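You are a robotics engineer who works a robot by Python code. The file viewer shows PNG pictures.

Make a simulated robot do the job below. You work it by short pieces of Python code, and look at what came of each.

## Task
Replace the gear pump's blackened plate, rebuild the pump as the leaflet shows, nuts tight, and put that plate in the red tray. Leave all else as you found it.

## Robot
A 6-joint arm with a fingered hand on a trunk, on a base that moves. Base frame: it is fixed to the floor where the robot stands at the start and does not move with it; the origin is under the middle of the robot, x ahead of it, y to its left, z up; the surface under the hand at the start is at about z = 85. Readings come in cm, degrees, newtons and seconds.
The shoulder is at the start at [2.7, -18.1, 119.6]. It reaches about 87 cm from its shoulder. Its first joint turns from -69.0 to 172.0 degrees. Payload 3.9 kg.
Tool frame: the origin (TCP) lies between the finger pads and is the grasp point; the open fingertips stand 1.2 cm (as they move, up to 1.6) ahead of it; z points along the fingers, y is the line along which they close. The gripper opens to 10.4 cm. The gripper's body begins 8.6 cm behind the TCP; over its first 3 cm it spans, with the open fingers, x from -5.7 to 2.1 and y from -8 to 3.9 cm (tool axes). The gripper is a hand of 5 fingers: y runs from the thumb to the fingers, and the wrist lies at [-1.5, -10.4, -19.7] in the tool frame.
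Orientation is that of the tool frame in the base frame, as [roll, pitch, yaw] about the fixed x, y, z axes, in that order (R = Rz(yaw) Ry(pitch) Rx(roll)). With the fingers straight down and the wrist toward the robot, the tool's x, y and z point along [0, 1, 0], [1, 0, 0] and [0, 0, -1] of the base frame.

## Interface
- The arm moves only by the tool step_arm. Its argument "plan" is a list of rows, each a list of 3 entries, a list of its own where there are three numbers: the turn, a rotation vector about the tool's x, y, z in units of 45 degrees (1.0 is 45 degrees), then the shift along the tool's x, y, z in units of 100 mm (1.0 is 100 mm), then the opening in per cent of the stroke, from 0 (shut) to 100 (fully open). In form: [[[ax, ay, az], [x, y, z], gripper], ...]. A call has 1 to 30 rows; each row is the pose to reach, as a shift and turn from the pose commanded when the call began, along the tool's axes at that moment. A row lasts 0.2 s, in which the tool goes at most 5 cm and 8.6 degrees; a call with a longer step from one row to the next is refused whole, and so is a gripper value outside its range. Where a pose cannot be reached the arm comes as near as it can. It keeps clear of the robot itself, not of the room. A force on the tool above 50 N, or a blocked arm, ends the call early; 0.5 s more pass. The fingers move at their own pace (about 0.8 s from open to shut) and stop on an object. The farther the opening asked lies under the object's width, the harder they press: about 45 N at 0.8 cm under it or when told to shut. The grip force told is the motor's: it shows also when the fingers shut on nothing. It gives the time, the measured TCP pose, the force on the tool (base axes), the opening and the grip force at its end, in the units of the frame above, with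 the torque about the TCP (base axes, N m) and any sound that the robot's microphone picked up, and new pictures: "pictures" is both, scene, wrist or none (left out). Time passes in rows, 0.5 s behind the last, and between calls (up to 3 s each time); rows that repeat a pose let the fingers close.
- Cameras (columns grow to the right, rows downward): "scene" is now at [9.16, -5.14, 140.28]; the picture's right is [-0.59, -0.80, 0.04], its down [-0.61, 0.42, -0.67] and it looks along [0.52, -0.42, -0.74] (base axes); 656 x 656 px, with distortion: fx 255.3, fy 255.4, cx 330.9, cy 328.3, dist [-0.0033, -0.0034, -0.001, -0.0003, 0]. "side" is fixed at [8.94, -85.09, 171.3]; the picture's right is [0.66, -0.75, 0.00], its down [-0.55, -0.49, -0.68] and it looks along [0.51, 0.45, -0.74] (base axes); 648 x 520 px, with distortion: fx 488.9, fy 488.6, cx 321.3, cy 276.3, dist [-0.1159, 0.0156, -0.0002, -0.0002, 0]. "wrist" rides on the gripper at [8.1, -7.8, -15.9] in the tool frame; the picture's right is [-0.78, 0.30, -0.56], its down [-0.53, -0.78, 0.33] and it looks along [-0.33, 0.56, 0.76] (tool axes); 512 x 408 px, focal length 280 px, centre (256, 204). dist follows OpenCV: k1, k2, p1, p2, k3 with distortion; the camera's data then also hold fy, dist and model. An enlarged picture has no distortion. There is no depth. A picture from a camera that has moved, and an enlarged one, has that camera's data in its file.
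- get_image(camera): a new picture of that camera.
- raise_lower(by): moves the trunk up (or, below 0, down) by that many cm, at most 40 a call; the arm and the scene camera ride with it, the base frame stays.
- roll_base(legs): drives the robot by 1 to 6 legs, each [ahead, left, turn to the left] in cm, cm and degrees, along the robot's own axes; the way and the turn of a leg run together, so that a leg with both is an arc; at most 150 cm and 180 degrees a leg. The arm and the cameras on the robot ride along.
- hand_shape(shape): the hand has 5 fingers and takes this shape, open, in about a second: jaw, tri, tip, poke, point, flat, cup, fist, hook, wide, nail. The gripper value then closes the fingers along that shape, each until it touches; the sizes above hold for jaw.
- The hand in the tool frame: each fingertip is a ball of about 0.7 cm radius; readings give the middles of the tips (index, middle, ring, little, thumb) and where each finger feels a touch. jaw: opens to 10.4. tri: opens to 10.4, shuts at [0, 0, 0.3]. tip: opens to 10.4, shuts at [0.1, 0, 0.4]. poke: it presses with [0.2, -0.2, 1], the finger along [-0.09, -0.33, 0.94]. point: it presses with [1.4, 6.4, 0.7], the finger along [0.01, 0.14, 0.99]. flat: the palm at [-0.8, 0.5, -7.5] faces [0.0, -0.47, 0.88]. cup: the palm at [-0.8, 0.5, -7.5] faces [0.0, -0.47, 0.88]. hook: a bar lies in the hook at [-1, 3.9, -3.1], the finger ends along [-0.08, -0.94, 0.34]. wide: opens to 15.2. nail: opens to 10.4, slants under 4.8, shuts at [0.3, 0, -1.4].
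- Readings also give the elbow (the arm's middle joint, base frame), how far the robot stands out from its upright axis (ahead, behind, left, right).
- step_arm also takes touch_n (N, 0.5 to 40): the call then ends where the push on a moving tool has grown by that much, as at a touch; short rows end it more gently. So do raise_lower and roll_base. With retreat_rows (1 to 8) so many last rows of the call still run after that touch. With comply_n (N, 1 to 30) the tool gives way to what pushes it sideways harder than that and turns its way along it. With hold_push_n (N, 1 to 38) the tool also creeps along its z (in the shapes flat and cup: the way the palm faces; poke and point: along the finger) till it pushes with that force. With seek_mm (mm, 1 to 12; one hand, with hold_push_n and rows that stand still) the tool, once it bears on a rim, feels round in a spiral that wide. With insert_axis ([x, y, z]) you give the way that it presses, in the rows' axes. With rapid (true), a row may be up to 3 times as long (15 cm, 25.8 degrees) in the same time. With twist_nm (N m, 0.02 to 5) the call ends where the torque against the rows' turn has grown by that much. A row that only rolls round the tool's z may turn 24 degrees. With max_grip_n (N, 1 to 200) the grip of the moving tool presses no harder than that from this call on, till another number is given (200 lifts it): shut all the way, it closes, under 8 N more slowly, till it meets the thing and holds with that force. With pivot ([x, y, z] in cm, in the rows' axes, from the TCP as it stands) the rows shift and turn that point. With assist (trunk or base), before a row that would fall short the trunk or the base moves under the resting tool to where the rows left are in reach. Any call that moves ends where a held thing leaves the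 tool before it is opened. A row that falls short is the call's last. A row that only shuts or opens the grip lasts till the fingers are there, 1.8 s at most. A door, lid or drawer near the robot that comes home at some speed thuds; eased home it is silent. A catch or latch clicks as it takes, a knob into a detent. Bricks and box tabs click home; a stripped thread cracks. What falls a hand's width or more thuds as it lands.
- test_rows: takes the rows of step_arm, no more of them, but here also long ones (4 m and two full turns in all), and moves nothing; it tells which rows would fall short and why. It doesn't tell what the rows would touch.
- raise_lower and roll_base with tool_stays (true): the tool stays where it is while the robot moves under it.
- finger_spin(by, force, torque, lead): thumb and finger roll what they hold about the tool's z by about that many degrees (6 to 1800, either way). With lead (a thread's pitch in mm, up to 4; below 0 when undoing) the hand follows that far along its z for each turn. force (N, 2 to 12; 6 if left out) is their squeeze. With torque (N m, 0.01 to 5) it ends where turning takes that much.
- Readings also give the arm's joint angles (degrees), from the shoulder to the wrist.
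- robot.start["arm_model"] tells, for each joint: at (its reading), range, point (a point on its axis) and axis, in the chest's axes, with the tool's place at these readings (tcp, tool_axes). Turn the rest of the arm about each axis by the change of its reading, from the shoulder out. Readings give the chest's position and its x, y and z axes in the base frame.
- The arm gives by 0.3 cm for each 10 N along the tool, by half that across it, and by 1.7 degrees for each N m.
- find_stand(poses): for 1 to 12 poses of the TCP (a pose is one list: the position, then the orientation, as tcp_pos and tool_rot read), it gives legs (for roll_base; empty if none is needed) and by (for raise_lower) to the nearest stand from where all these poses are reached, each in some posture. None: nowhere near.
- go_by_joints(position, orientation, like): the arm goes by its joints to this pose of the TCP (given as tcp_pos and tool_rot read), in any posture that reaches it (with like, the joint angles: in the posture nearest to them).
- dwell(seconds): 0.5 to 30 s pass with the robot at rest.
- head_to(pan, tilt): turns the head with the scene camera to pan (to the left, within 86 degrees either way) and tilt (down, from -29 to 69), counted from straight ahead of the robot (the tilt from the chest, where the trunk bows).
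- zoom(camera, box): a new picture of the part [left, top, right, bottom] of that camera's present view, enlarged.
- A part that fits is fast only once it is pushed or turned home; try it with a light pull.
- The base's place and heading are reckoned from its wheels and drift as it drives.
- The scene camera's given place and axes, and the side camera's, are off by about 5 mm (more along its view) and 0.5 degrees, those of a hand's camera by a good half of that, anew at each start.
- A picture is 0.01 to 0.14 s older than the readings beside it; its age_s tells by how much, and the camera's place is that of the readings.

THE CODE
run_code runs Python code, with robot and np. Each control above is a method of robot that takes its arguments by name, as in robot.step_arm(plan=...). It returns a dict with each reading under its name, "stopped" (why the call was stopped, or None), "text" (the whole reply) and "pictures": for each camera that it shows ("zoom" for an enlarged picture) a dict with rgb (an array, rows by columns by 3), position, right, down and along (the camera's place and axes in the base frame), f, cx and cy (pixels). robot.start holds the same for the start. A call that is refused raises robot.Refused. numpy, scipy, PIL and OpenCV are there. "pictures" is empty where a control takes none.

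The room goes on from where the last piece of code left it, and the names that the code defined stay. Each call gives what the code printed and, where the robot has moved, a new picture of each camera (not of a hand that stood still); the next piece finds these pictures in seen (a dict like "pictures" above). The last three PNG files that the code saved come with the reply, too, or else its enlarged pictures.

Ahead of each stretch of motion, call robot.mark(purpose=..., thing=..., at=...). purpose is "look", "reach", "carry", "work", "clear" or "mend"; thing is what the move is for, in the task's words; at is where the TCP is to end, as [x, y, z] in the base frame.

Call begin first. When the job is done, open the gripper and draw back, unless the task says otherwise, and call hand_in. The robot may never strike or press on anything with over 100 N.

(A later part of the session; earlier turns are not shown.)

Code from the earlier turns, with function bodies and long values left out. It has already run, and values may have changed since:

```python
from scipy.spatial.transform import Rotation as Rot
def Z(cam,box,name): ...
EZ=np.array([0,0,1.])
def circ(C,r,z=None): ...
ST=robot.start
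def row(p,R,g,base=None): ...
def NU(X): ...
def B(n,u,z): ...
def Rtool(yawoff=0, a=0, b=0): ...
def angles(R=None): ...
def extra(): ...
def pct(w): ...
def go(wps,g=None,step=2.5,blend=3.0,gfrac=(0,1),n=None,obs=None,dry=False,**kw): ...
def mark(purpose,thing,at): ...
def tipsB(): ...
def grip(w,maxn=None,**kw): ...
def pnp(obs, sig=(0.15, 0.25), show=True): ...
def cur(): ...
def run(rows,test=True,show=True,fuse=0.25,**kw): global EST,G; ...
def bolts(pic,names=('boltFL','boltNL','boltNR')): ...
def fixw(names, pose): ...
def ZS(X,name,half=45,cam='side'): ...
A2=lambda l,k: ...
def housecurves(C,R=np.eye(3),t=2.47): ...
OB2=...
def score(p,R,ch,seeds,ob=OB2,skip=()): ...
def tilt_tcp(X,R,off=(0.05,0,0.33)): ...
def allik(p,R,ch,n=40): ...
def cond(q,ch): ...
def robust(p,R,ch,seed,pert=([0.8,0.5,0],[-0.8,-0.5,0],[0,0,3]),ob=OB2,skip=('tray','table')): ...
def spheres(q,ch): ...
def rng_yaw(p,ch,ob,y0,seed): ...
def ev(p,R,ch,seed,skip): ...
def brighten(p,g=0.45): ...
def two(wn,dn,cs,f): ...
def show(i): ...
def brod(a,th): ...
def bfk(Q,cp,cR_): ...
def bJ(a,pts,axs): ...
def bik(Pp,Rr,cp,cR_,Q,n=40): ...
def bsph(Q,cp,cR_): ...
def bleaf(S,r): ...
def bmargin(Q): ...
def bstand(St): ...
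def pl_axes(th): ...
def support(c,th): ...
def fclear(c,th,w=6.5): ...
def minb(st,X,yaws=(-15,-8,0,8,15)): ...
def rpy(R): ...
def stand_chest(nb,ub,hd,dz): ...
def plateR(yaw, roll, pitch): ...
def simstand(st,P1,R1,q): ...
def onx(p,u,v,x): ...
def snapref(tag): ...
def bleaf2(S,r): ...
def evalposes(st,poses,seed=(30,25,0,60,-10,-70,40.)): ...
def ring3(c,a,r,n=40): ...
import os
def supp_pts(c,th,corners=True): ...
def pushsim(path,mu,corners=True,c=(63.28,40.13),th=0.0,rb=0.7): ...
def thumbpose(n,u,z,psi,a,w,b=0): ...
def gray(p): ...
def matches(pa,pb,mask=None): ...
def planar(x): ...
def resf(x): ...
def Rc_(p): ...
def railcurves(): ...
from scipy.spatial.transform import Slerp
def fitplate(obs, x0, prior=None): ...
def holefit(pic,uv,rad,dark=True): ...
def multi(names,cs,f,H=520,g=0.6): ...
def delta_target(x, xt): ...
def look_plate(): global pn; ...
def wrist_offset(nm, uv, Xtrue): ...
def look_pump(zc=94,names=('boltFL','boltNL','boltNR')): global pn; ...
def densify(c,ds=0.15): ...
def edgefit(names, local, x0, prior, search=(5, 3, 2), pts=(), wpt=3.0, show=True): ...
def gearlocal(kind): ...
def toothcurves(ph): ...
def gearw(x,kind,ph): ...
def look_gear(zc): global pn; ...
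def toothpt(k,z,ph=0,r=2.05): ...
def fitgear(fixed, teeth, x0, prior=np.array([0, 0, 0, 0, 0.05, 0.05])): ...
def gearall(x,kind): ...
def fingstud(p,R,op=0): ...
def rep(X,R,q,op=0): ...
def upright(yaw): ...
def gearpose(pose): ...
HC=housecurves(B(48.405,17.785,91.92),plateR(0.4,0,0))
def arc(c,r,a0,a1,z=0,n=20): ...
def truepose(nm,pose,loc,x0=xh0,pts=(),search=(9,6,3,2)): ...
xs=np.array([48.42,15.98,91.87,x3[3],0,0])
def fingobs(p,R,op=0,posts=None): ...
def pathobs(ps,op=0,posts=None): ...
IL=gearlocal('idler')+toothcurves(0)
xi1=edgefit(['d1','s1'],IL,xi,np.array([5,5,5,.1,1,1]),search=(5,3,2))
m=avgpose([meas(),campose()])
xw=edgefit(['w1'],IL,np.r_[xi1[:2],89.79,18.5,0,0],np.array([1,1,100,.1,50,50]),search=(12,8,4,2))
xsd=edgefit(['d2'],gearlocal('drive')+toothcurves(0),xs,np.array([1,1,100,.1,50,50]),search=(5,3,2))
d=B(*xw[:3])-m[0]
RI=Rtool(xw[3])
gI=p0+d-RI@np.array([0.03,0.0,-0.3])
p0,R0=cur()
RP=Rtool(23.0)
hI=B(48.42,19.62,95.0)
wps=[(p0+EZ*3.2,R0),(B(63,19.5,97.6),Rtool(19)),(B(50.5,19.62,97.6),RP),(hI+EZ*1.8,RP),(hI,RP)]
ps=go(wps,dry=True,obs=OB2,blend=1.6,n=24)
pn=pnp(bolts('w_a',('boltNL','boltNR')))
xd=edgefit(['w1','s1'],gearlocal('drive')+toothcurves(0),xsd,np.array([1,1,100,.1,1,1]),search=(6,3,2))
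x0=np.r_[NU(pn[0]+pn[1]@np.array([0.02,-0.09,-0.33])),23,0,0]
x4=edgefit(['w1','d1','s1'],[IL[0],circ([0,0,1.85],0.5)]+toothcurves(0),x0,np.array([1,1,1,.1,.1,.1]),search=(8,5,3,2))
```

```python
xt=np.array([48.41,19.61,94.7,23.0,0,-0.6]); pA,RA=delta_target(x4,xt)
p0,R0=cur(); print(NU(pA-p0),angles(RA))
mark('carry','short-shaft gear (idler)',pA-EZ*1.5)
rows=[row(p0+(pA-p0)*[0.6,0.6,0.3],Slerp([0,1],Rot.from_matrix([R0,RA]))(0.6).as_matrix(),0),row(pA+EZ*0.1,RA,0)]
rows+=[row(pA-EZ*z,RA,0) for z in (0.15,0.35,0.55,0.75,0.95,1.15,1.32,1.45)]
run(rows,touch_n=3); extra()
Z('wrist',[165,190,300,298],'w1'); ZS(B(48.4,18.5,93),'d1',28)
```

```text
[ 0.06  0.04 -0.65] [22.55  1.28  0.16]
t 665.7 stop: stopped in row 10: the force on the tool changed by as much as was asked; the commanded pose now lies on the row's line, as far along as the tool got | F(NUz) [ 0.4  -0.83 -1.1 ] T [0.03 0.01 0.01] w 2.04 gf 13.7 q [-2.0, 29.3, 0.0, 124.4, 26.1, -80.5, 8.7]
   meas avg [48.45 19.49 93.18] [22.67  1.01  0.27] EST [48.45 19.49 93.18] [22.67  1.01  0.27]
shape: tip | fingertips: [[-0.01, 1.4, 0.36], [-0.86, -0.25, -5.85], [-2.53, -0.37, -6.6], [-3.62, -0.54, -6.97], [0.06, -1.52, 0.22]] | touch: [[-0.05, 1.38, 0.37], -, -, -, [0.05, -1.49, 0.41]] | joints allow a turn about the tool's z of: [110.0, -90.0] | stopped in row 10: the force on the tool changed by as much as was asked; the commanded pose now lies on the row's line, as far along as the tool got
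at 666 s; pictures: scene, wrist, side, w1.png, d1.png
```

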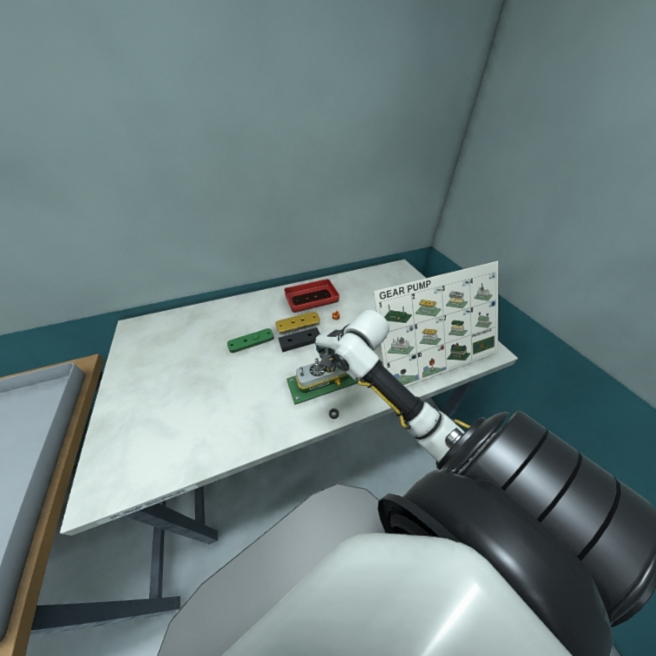

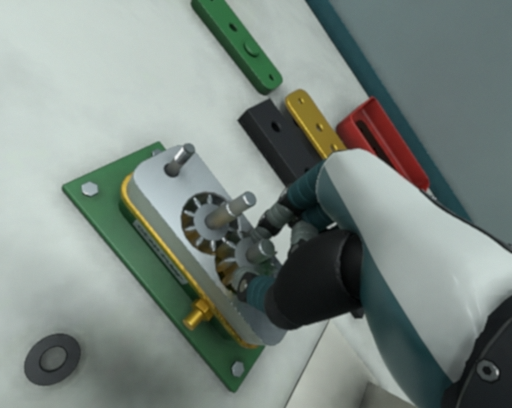

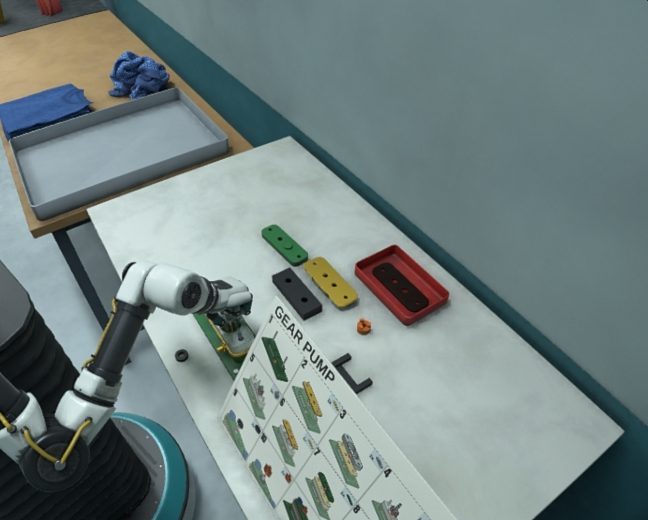

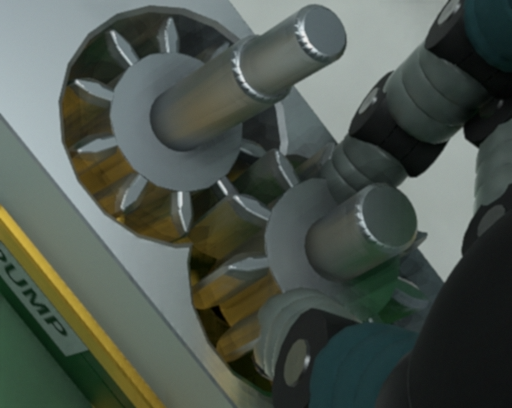

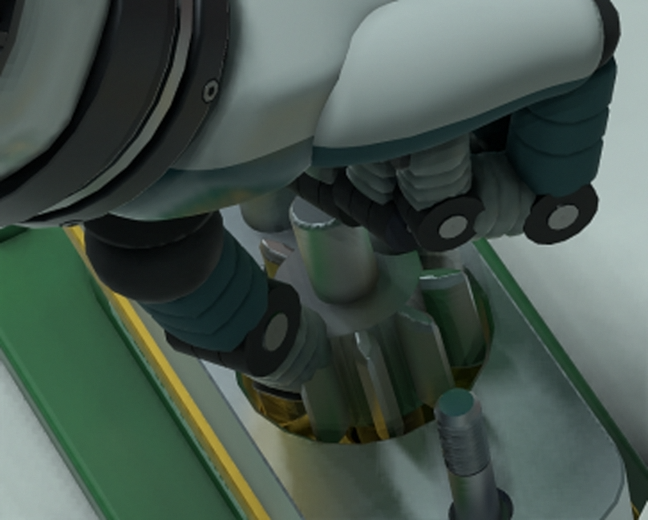

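```python
Z('wrist',[20,135,360,405],'w_a'); Z('wrist',[165,190,300,298],'w1'); ZS(B(48.4,18.5,93),'s1',22,'scene')
pn=pnp(bolts('w_a',('boltNL','boltNR'))); fixw(['w_a','w1'],pn[:2])
x0=np.r_[48.41,19.6,93.1,23,0,0]
x5=edgefit(['w1','d1','s1'],[IL[0],circ([0,0,1.85],0.5)]+toothcurves(0),x0,np.array([1,1,1,.1,.1,.1]),search=(12,8,5,3,2))
os.remove('w_a.png')
multi(['w1','d1','s1'],gearw(x5,'idler',0)+HC[3:5],'o.png',H=520); multi(['w1','d1','s1'],[],'o2.png',H=520)
```

```text
pnp [48.5  19.51 93.2 ] [22.72  1.06  0.23] by cam [48.45 19.44 93.19] read [48.45 19.49 93.18] res [ 0.  0.  0. -0.]
edgefit [48.51 19.41 92.84 22.09  1.7   5.41] inliers 203 of 266
at 666 s; pictures: o.png, o2.png
```

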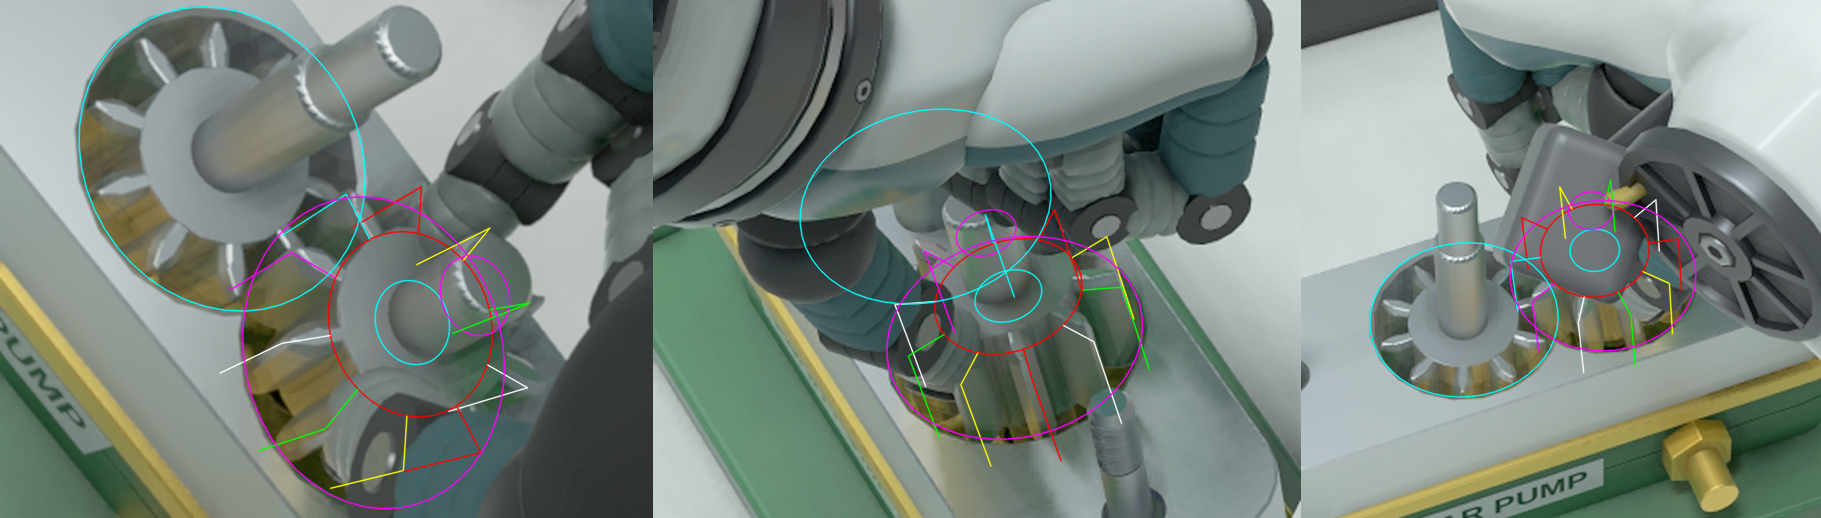

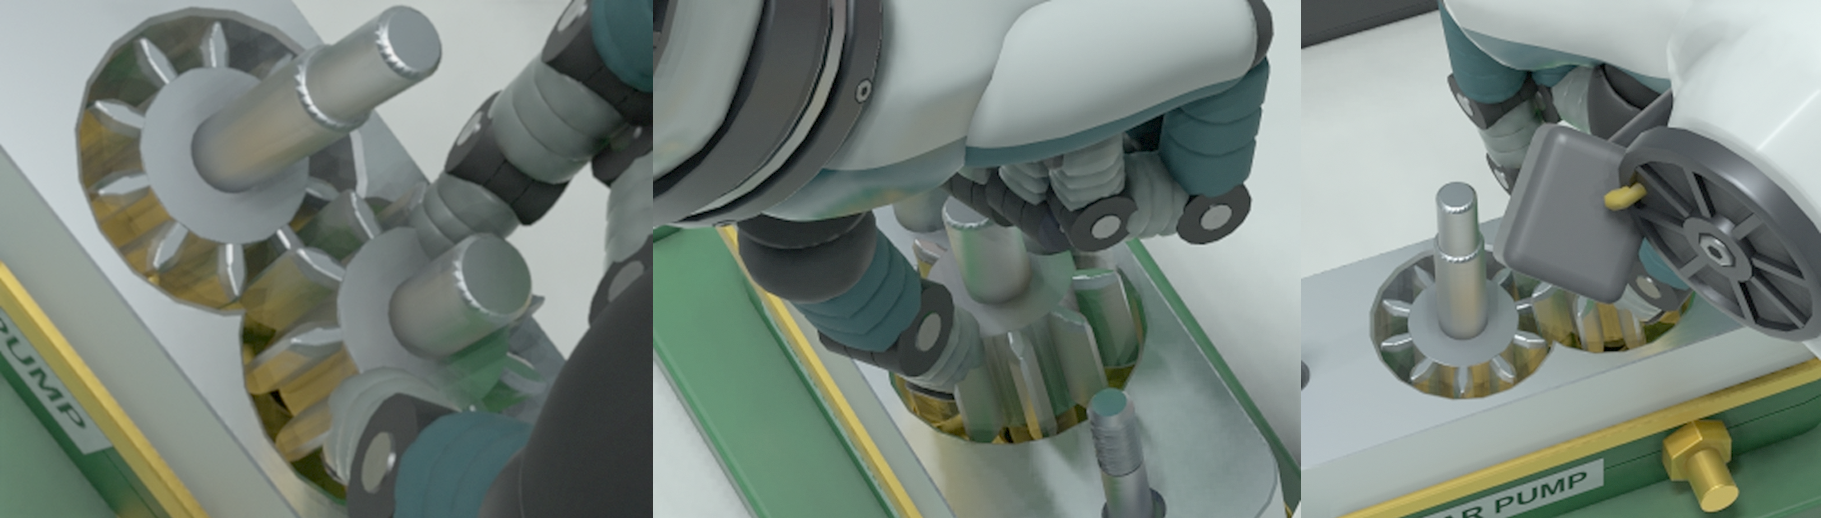

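```python
x5,res=fitplate([('w1',(0,0,1.88),(390,217)),('w1',(0,0,0),(331,247)),('d1',(0,0,1.88),(315,212)),('d1',(0,0,0),(347,277))],x0,np.array([0,0,0,1,0,0])); print(x5,res)
multi(['w1','d1','s1'],gearall(x5,'idler')+HC[3:5],'o.png',H=520)
print(tipsB())
```

```text
[48.43 19.32 93.33 23.    1.68  6.82] [-3.9  4.2  2.2 -0.9  3.8 -3.9 -2.   0.2  0.  -0.   0.  -0.   0.   0. ]
[[ 49.75  18.97  92.83]
 [ 48.49  20.3   99.05]
 [ 49.02  21.87  99.82]
 [ 49.27  22.94 100.21]
 [ 47.03  20.02  92.95]]
at 666 s; pictures: o.png
```

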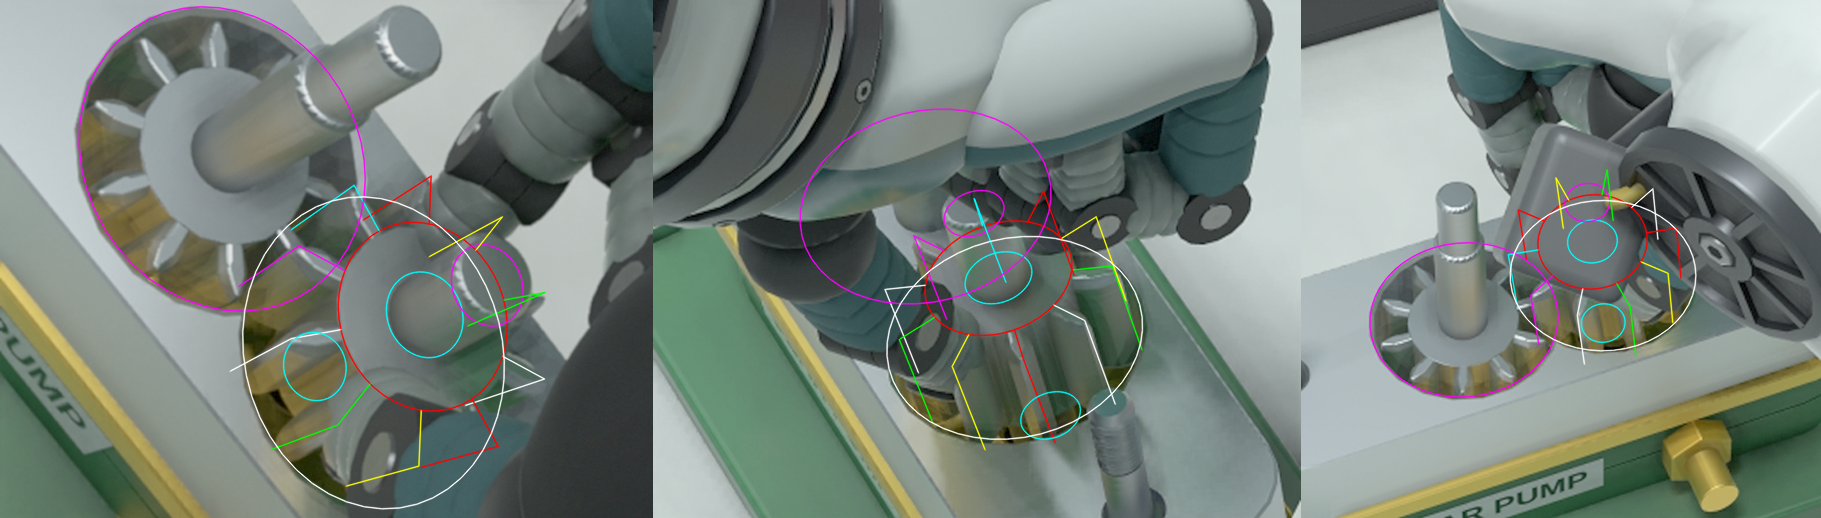

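```python
p0,R0=cur(); p1=p0+B(-0.05,0.2,0); mark('carry','short-shaft gear (idler)',p1)
run([row((p0+p1)/2,R0,0),row(p1,R0,0),row(p1,R0,0)]+[row(p1,R0,pct(w)) for w in (2.1,2.5,2.9,3.3,3.8,4.5)],test=False); extra()
Z('wrist',[165,190,300,298],'w1'); ZS(B(48.4,18.5,93),'d1',28); ZS(B(48.4,18.5,93),'s1',22,'scene')
fixw(['w1'],(pn[0]+B(-0.05,0.2,0),pn[1]))
xis=np.array([48.42,19.6,91.87,23,0,0])
multi(['w1','d1','s1'],gearw(xis,'idler',0),'o.png',H=520)
```

```text
t 668.2 stop: None | F(NUz) [-0.06 -0.61  0.3 ] T [ 0.04 -0.01  0.03] w 4.51 gf 0.0 q [-2.5, 30.3, 0.0, 124.5, 26.6, -79.8, 9.2]
   meas avg [48.4  19.87 93.14] [22.61  1.02  0.25] EST [48.4  19.74 93.17] [22.65  1.01  0.26]
mean force: [-0.05, 0.73, 0.64] | shape: tip | fingertips: [[0.0, 2.93, 0.42], [-0.9, -0.39, -4.77], [-2.52, -0.78, -5.66], [-3.59, -0.77, -6.22], [-0.14, -2.99, 0.34]] | joints allow a turn about the tool's z of: [110.0, -90.0]
at 668 s; pictures: scene, wrist, side, o.png
```

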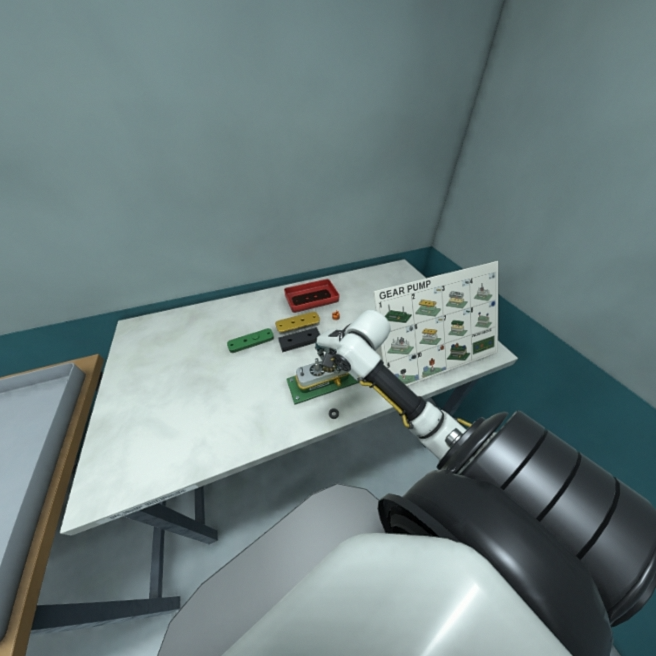

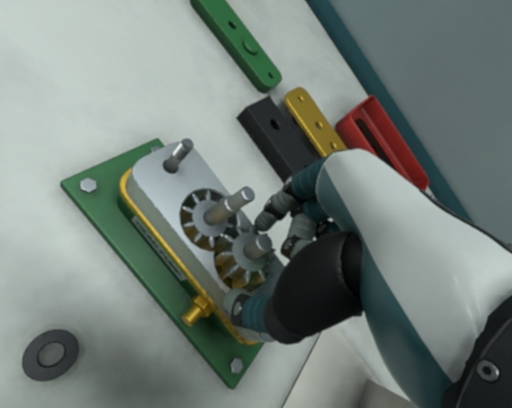

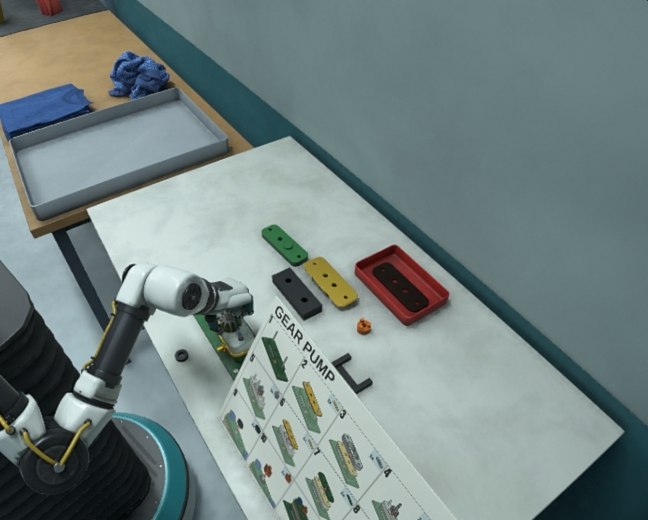

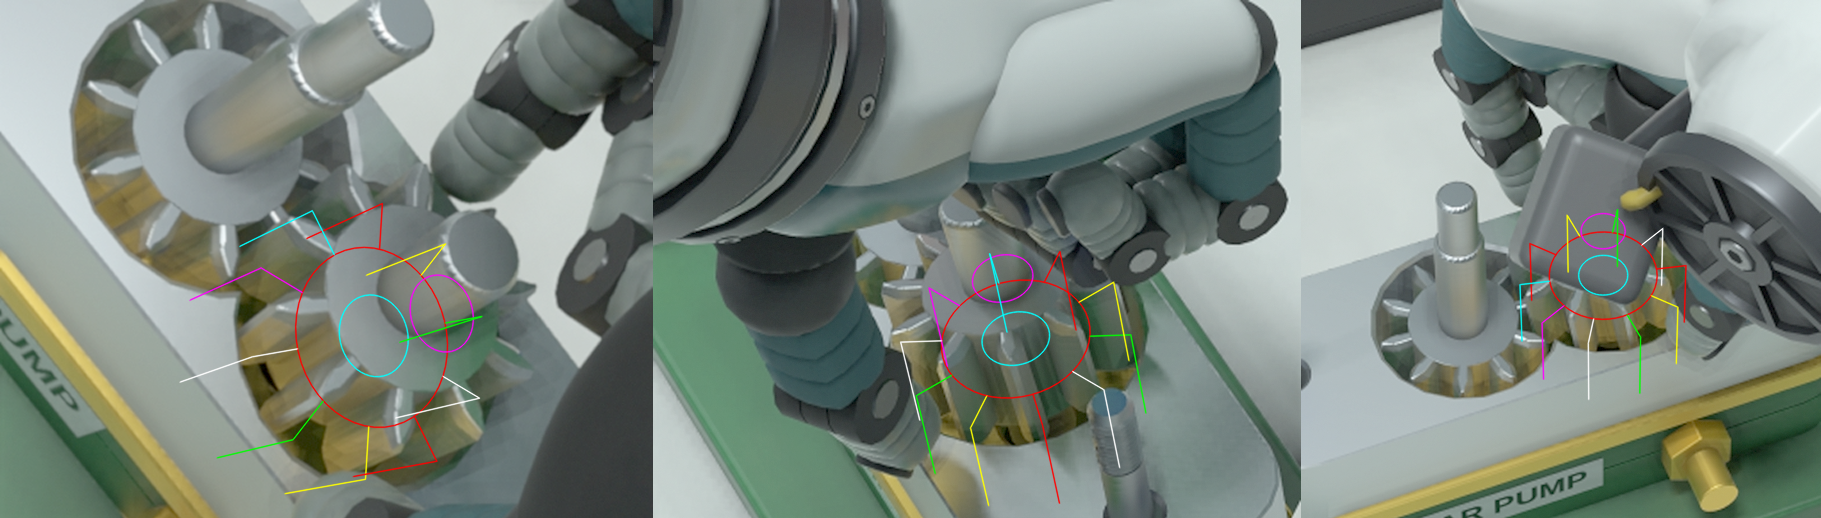

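```python
Z('wrist',[20,135,360,405],'w_a'); Z('wrist',[195,215,290,291],'w1'); ZS(B(48.4,19.3,93.3),'d1',18); ZS(B(48.4,19,92.5),'s1',14,'scene')
pn=pnp(bolts('w_a',('boltNL','boltNR'))); fixw(['w_a','w1'],pn[:2]); os.remove('w_a.png')
multi(['w1','d1','s1'],[],'o2.png',H=540)
```

```text
pnp [48.43 19.79 93.14] [22.72  1.05  0.19] by cam [48.45 19.87 93.12] read [48.4  19.74 93.17] res [-0.  0.  0. -0.]
at 668 s; pictures: o2.png
```

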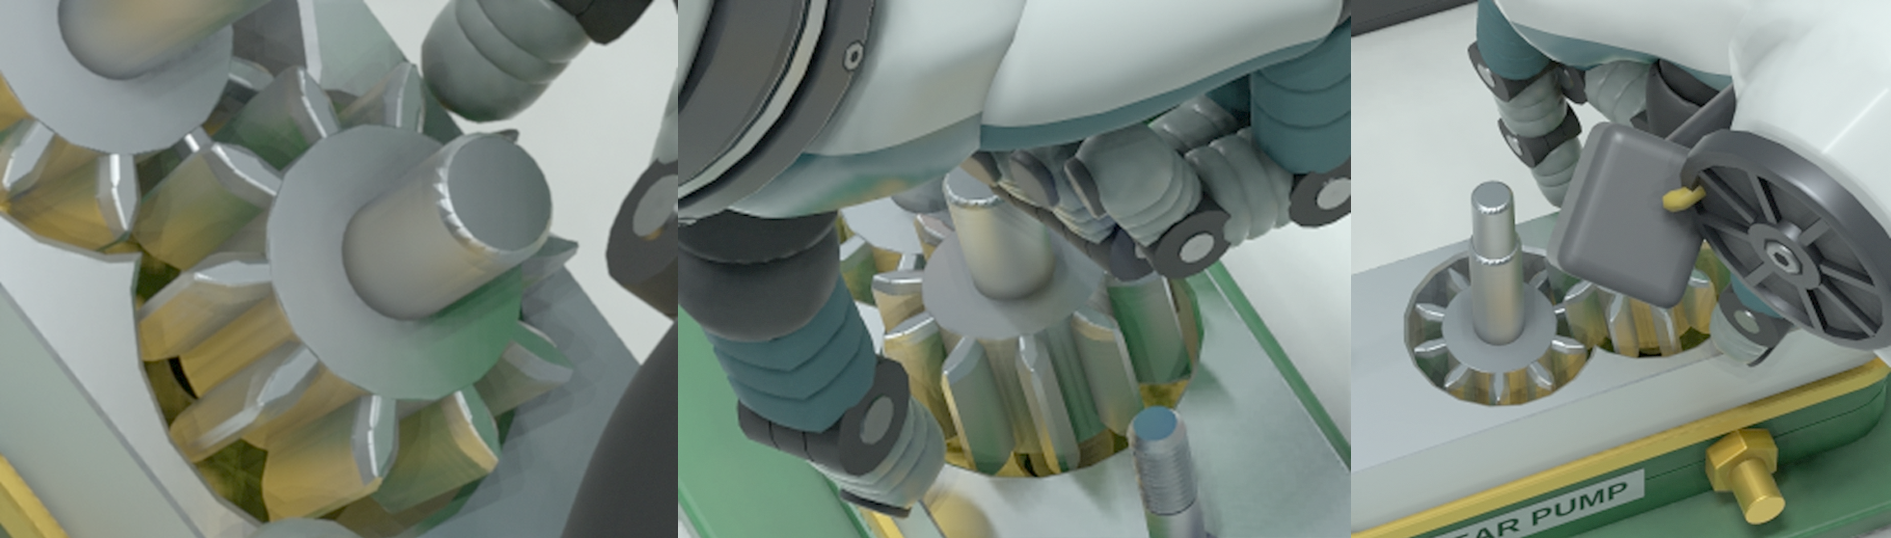

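```python
w_=lambda x,y:(x/1.3235,y/1.3235); d_=lambda x,y:((x-678)/1.0385,y/1.0385)
fixed=[('w1',(0,0,1.88),w_(497,194)),('w1',(0,0,0),w_(395,262)),('d1',(0,0,0),d_(1002,272)),('d1',(0,0,1.88),d_(981,180))]
teeth=[('w1',-0.3,w_(*p)) for p in [(218,143),(303,67),(410,63),(578,243),(572,372),(495,462),(378,485),(258,410),(190,275)]]+[('d1',-0.3,d_(*p)) for p in [(950,378),(1030,370),(1118,330),(886,335),(874,284)]]
x6=fitgear(fixed,teeth,x5,np.array([0,0,0,0,0.02,0.02]))
a6=plateR(*x6[3:])@EZ; print('axis',NU(a6),'stub end',NU(B(*x6[:3])-3.9*a6),'gear bottom',NU(B(*x6[:3])-2.35*a6),'shaft top',NU(B(*x6[:3])+1.88*a6))
multi(['w1','d1','s1'],gearall(x6,'idler')+HC[3:5]+[circ(B(48.42,19.6,89.47),0.66)],'o.png',H=540)
```

```text
gear [48.37 19.29 93.52 18.48  0.43  8.62] rms 4.6 [  5.5  -0.2   9.7  -6.5   7.8 -10.9  -3.6  -9.6  -5.    4.5  -3.7   2.1   2.6   2.2  -1.8   2.2  -2.3  -1.   -1.1   0.3  -4.5  -3.4  -3.5   0.1
   1.1   3.8  -3.4   1.6   3.8   5.1  -3.9   2.1   0.2   8.4   2.   -1.8]
axis [-0.05 -0.14  0.99] stub end [48.59 19.84 89.66] gear bottom [48.5  19.62 91.19] shaft top [48.27 19.03 95.38]
at 668 s; pictures: o.png
```

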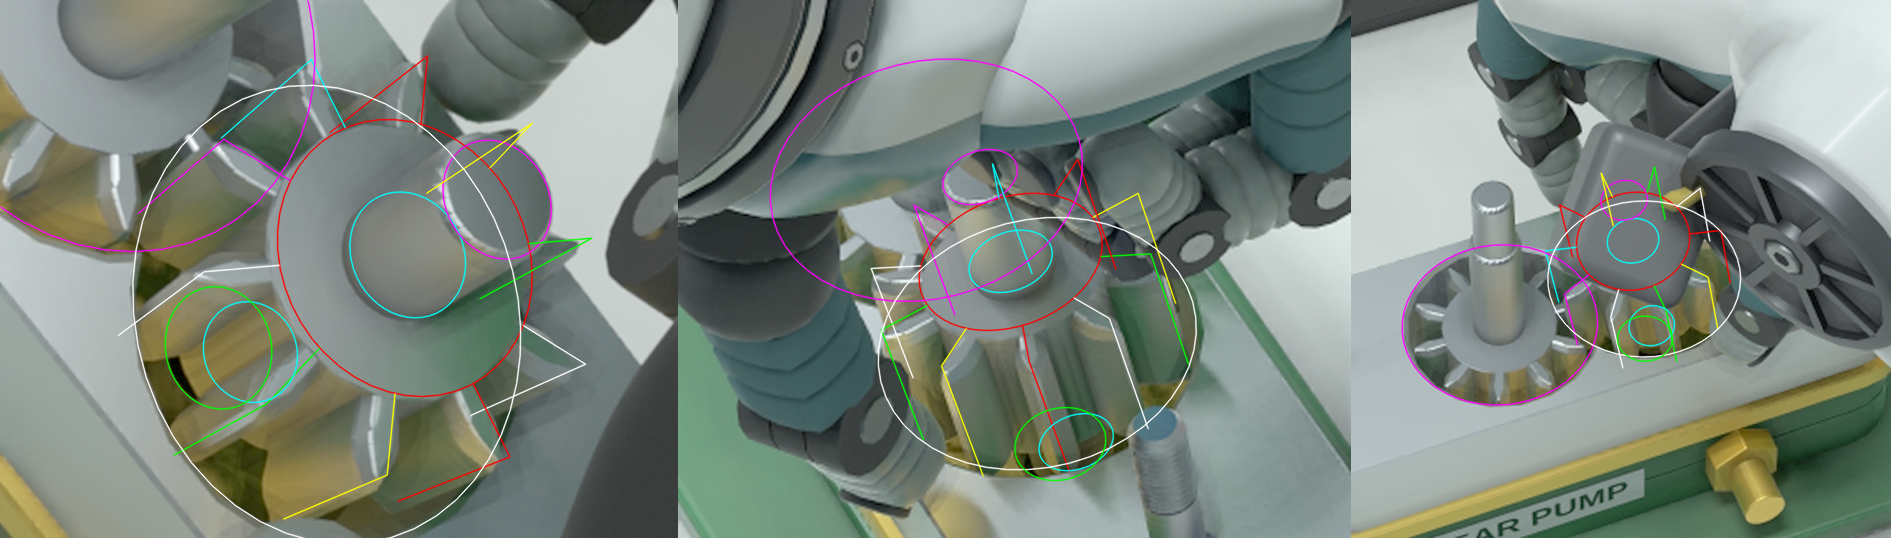

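```python
p0,R0=cur(); R1=Rtool(20.3,0.5,0); p1=p0+B(48.41-48.43,19.48-19.79,-0.05)
mark('mend','short-shaft gear (idler)',p1)
run([row((p0+p1)/2,Rtool(21.5,0.8),pct(4.5)),row(p1,R1,pct(4.5)),row(p1,R1,0)],max_grip_n=5); extra()
Z('wrist',[195,215,290,291],'w1'); ZS(B(48.4,19.3,93.3),'d1',18)
multi(['w1','d1'],[],'o2.png',H=540)
```

```text
t 670.1 stop: None | F(NUz) [0.15 0.58 0.7 ] T [-0.01  0.01  0.01] w 3.48 gf 2.9 q [-1.8, 28.2, 0.0, 124.3, 24.5, -81.3, 10.4]
   meas avg [48.41 19.49 93.08] [20.38  0.42 -0.03] EST [48.39 19.44 93.11] [20.32  0.48 -0.01]
shape: tip | fingertips: [[0.02, 2.21, 0.36], [-0.87, -0.45, -4.99], [-2.55, -0.68, -5.79], [-3.6, -0.71, -6.45], [-0.05, -2.45, 0.34]] | touch: [[0.05, 1.87, 0.3], -, -, -, [-0.13, -1.93, 0.38]] | joints allow a turn about the tool's z of: [100.0, -90.0]
at 670 s; pictures: scene, wrist, side, o2.png
```

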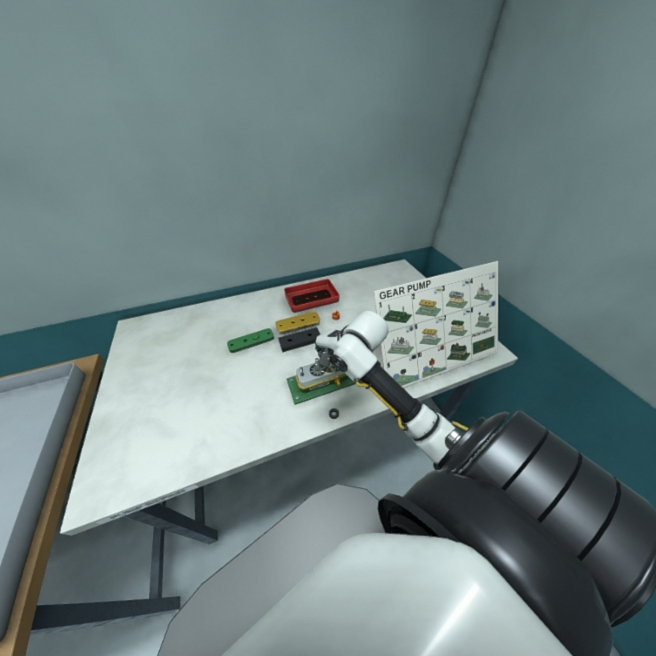

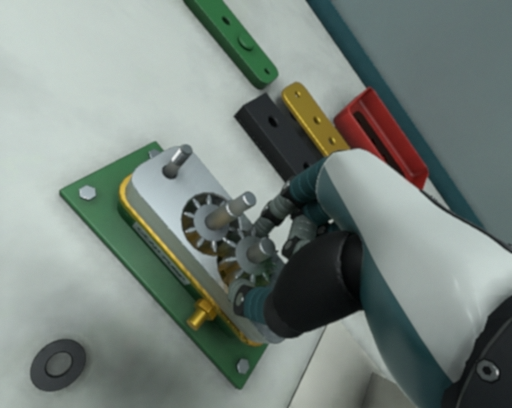

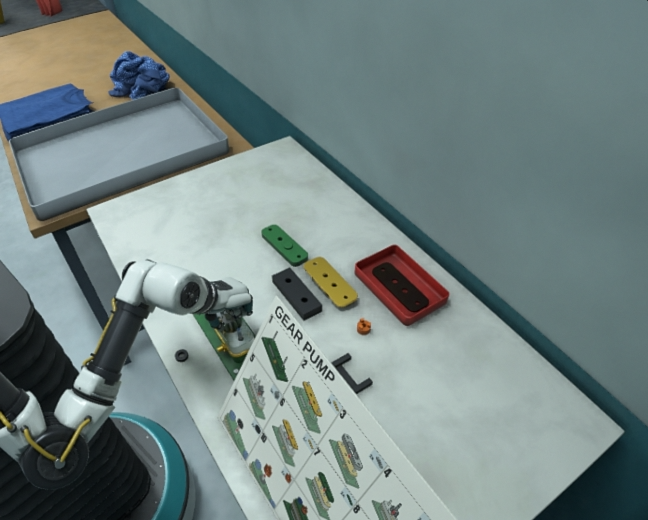

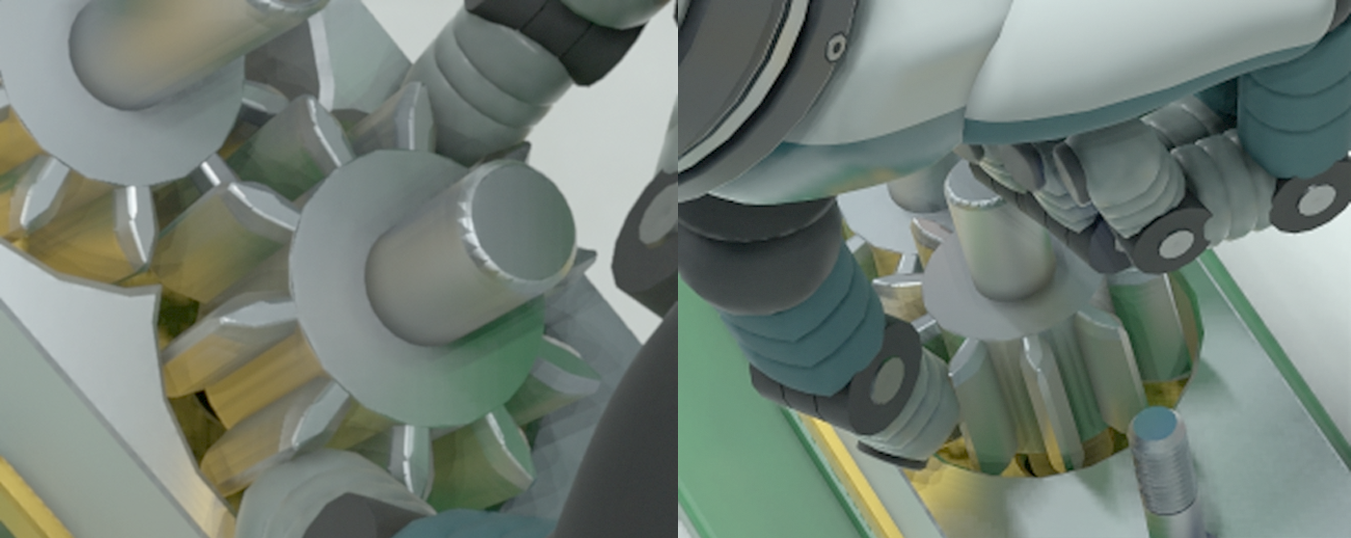

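```python
p0,R0=cur(); d=B(0.06,0.3,0); mark('mend','short-shaft gear (idler)',p0+d)
run([row(p0+d*t,R0,0) for t in (0.25,0.5,0.75,1)],touch_n=4,max_grip_n=6); extra()
Z('wrist',[195,215,290,291],'w1'); ZS(B(48.4,19.3,93.3),'d1',18)
multi(['w1','d1'],[],'o2.png',H=540)
```

```text
t 671.4 stop: None | F(NUz) [ 0.01 -1.14  1.5 ] T [ 0.02  0.   -0.02] w 3.24 gf 2.7 q [-2.0, 29.2, 0.0, 124.1, 25.1, -80.7, 10.8]
   meas avg [48.39 19.72 93.15] [20.39  0.47 -0.01] EST [48.43 19.74 93.12] [20.34  0.48 -0.01]
shape: tip | fingertips: [[0.12, 2.15, 0.46], [-0.77, -0.36, -5.32], [-2.49, -0.55, -6.12], [-3.62, -0.73, -6.65], [-0.02, -2.15, 0.17]] | touch: [[-0.04, 1.86, 0.31], -, -, -, [-0.12, -1.74, 0.23]] | joints allow a turn about the tool's z of: [100.0, -90.0]
at 671 s; pictures: scene, wrist, side, o2.png
```

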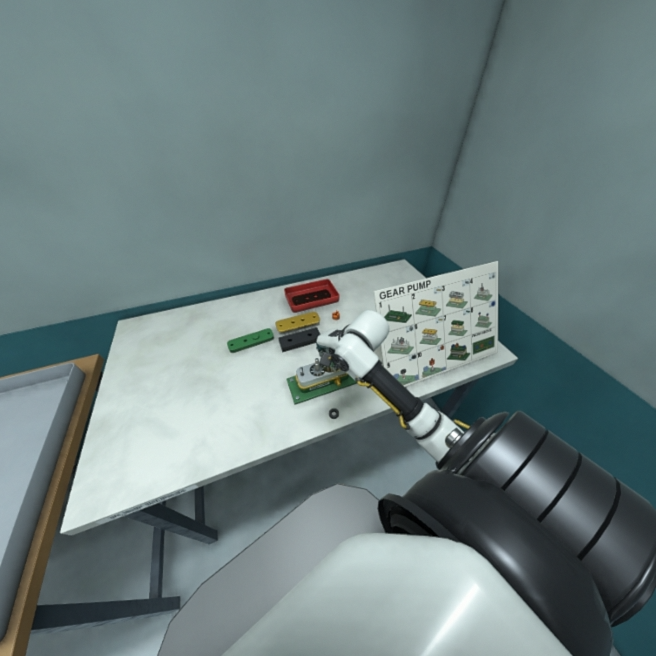

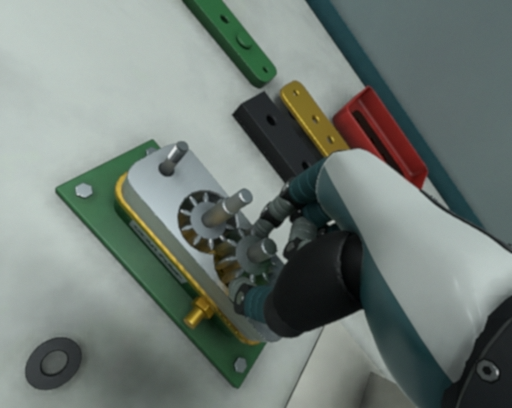

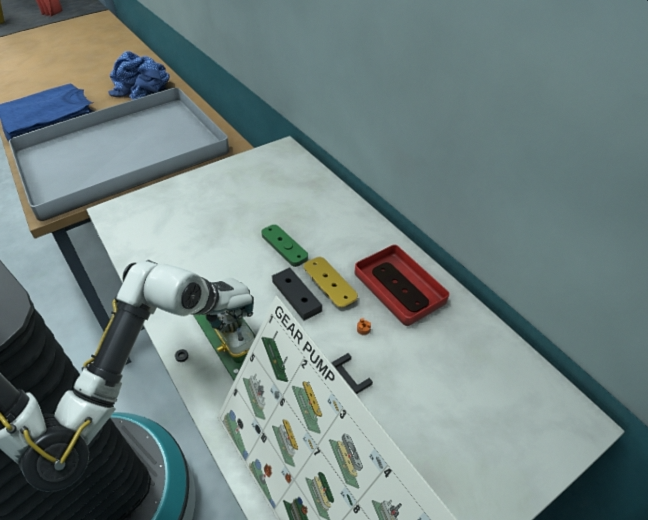

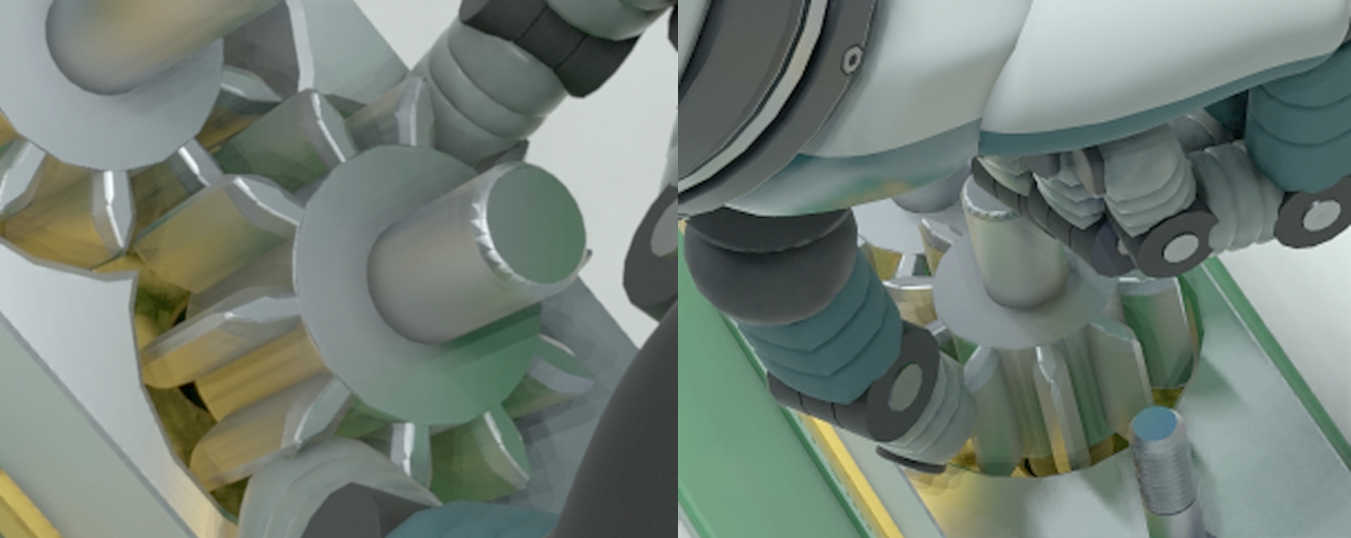

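```python
Z('wrist',[20,135,360,405],'w_a')
pn=pnp(bolts('w_a',('boltNL','boltNR'))); fixw(['w_a','w1'],pn[:2]); os.remove('w_a.png')
fixed=[('w1',(0,0,1.88),w_(533,224)),('w1',(0,0,0),w_(419,284)),('d1',(0,0,0),d_(1014,281)),('d1',(0,0,1.88),d_(999,194))]
teeth=[('w1',-0.3,w_(*p)) for p in [(228,175),(308,90),(415,75),(590,255),(592,385),(522,478),(292,447),(215,318)]]+[('d1',-0.3,d_(*p)) for p in [(1047,380),(1130,338),(885,288)]]
teeth+=[('w1',-2.3,w_(*p)) for p in [(140,368),(190,465),(133,248)]]
x7=fitgear(fixed,teeth,x6,np.array([0,0,0,0,0.02,0.02]))
a6=plateR(*x7[3:])@EZ; print('axis',NU(a6),'stub end',NU(B(*x7[:3])-3.9*a6),'gear bottom',NU(B(*x7[:3])-2.35*a6),'shaft top',NU(B(*x7[:3])+1.88*a6))
ZS(B(48.4,19,92.5),'s1',14,'scene')
multi(['w1','d1','s1'],gearall(x7,'idler')+HC[3:5]+[circ(B(48.42,19.6,89.47),0.66)],'o.png',H=540)
print(tipsB())
```

```text
pnp [48.52 19.77 93.06] [20.46  0.59  0.02] by cam [48.37 19.69 93.1 ] read [48.43 19.74 93.12] res [ 0.  0.  0. -0.]
gear [48.43 19.53 93.52 20.61 -0.04  5.22] rms 5.2 [  1.    1.    6.   -5.5   6.8 -10.7  -4.6 -11.4  -1.2   5.3  -1.5   2.7   2.3   4.7  -4.1  -1.1  -4.9  -3.4  -2.2   1.   -5.3  -0.1   0.7   0.6
   3.9   6.9  -0.2   5.1  -1.6   2.1  -6.1  -3.1   3.5  12.6   8.3  -8.5]
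axis [-0.03 -0.09  1.  ] stub end [48.55 19.86 89.63] gear bottom [48.5  19.73 91.18] shaft top [48.37 19.37 95.39]
[[50.41 18.88 92.66]
 [48.35 20.54 98.45]
 [48.77 22.21 99.26]
 [48.99 23.33 99.8 ]
 [46.43 20.5  92.95]]
at 671 s; pictures: o.png
```

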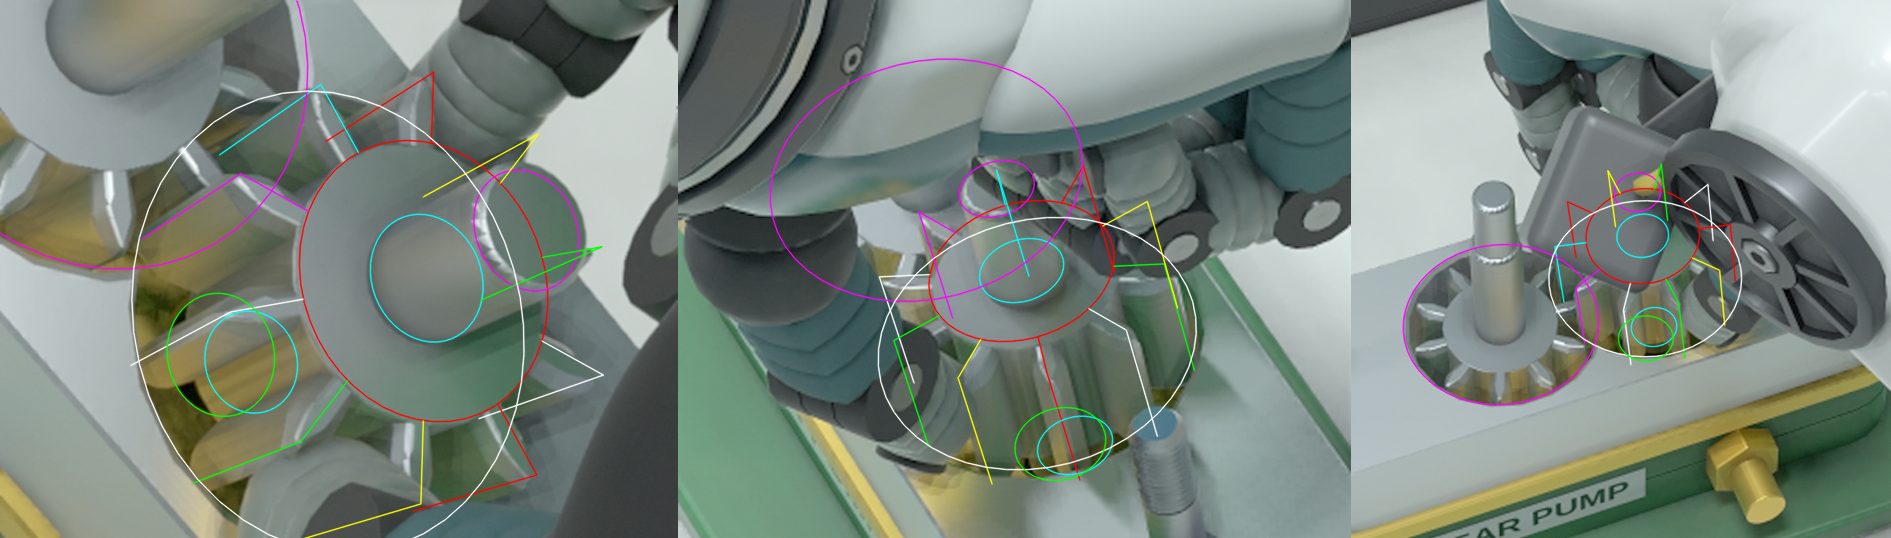

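```python
x7b=x7.copy(); x7b[2]=93.42
xt=np.array([48.44,19.62,93.62,21.5,0,0]); pA,RA=delta_target(x7b,xt)
p0,R0=cur(); print(NU(pA-p0),angles(RA)); sl=Slerp([0,1],Rot.from_matrix([R0,RA]))
mark('mend','short-shaft gear (idler)',pA)
rows=[row(p0,R0,0),row(p0,R0,0),row(p0+EZ*0.15,R0,0)]+[row(p0+(pA-p0)*[t,t,1],sl(t).as_matrix(),0) for t in (0.3,0.7,1)]
run(rows,max_grip_n=10); extra()
Z('wrist',[195,215,290,291],'w1'); ZS(B(48.4,19.3,93.3),'d1',18); Z('wrist',[20,135,360,405],'w_a')
pn=pnp(bolts('w_a',('boltNL','boltNR'))); fixw(['w_a','w1'],pn[:2]); os.remove('w_a.png')
multi(['w1','d1'],gearall(xt,'idler'),'o.png',H=540); multi(['w1','d1'],[],'o2.png',H=540)
```

```text
[0.   0.06 0.18] [21.22 -4.74  0.01]
t 673.4 stop: None | F(NUz) [ 0.15 -1.38 -1.8 ] T [ 0.05  0.02 -0.01] w 2.52 gf 3.9 q [-3.5, 35.9, 0.0, 123.7, 33.8, -76.1, 15.3]
   meas avg [48.44 20.02 93.21] [21.11 -4.38 -0.05] EST [48.44 19.85 93.27] [21.2  -4.65 -0.01]
shape: tip | fingertips: [[0.08, 1.89, 0.34], [-0.74, -0.21, -5.83], [-2.51, -0.39, -6.5], [-3.65, -0.6, -6.97], [0.09, -1.66, 0.13]] | touch: [[0.02, 1.77, 0.87], -, -, -, [0.05, -1.75, 0.38]] | joints allow a turn about the tool's z of: [100.0, -90.0]
pnp [48.54 19.87 93.2 ] [21.15 -4.38 -0.07] by cam [48.47 20.   93.15] read [48.44 19.85 93.27] res [-0. -0.  0. -0.]
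at 673 s; pictures: scene, wrist, side, o.png, o2.png
```

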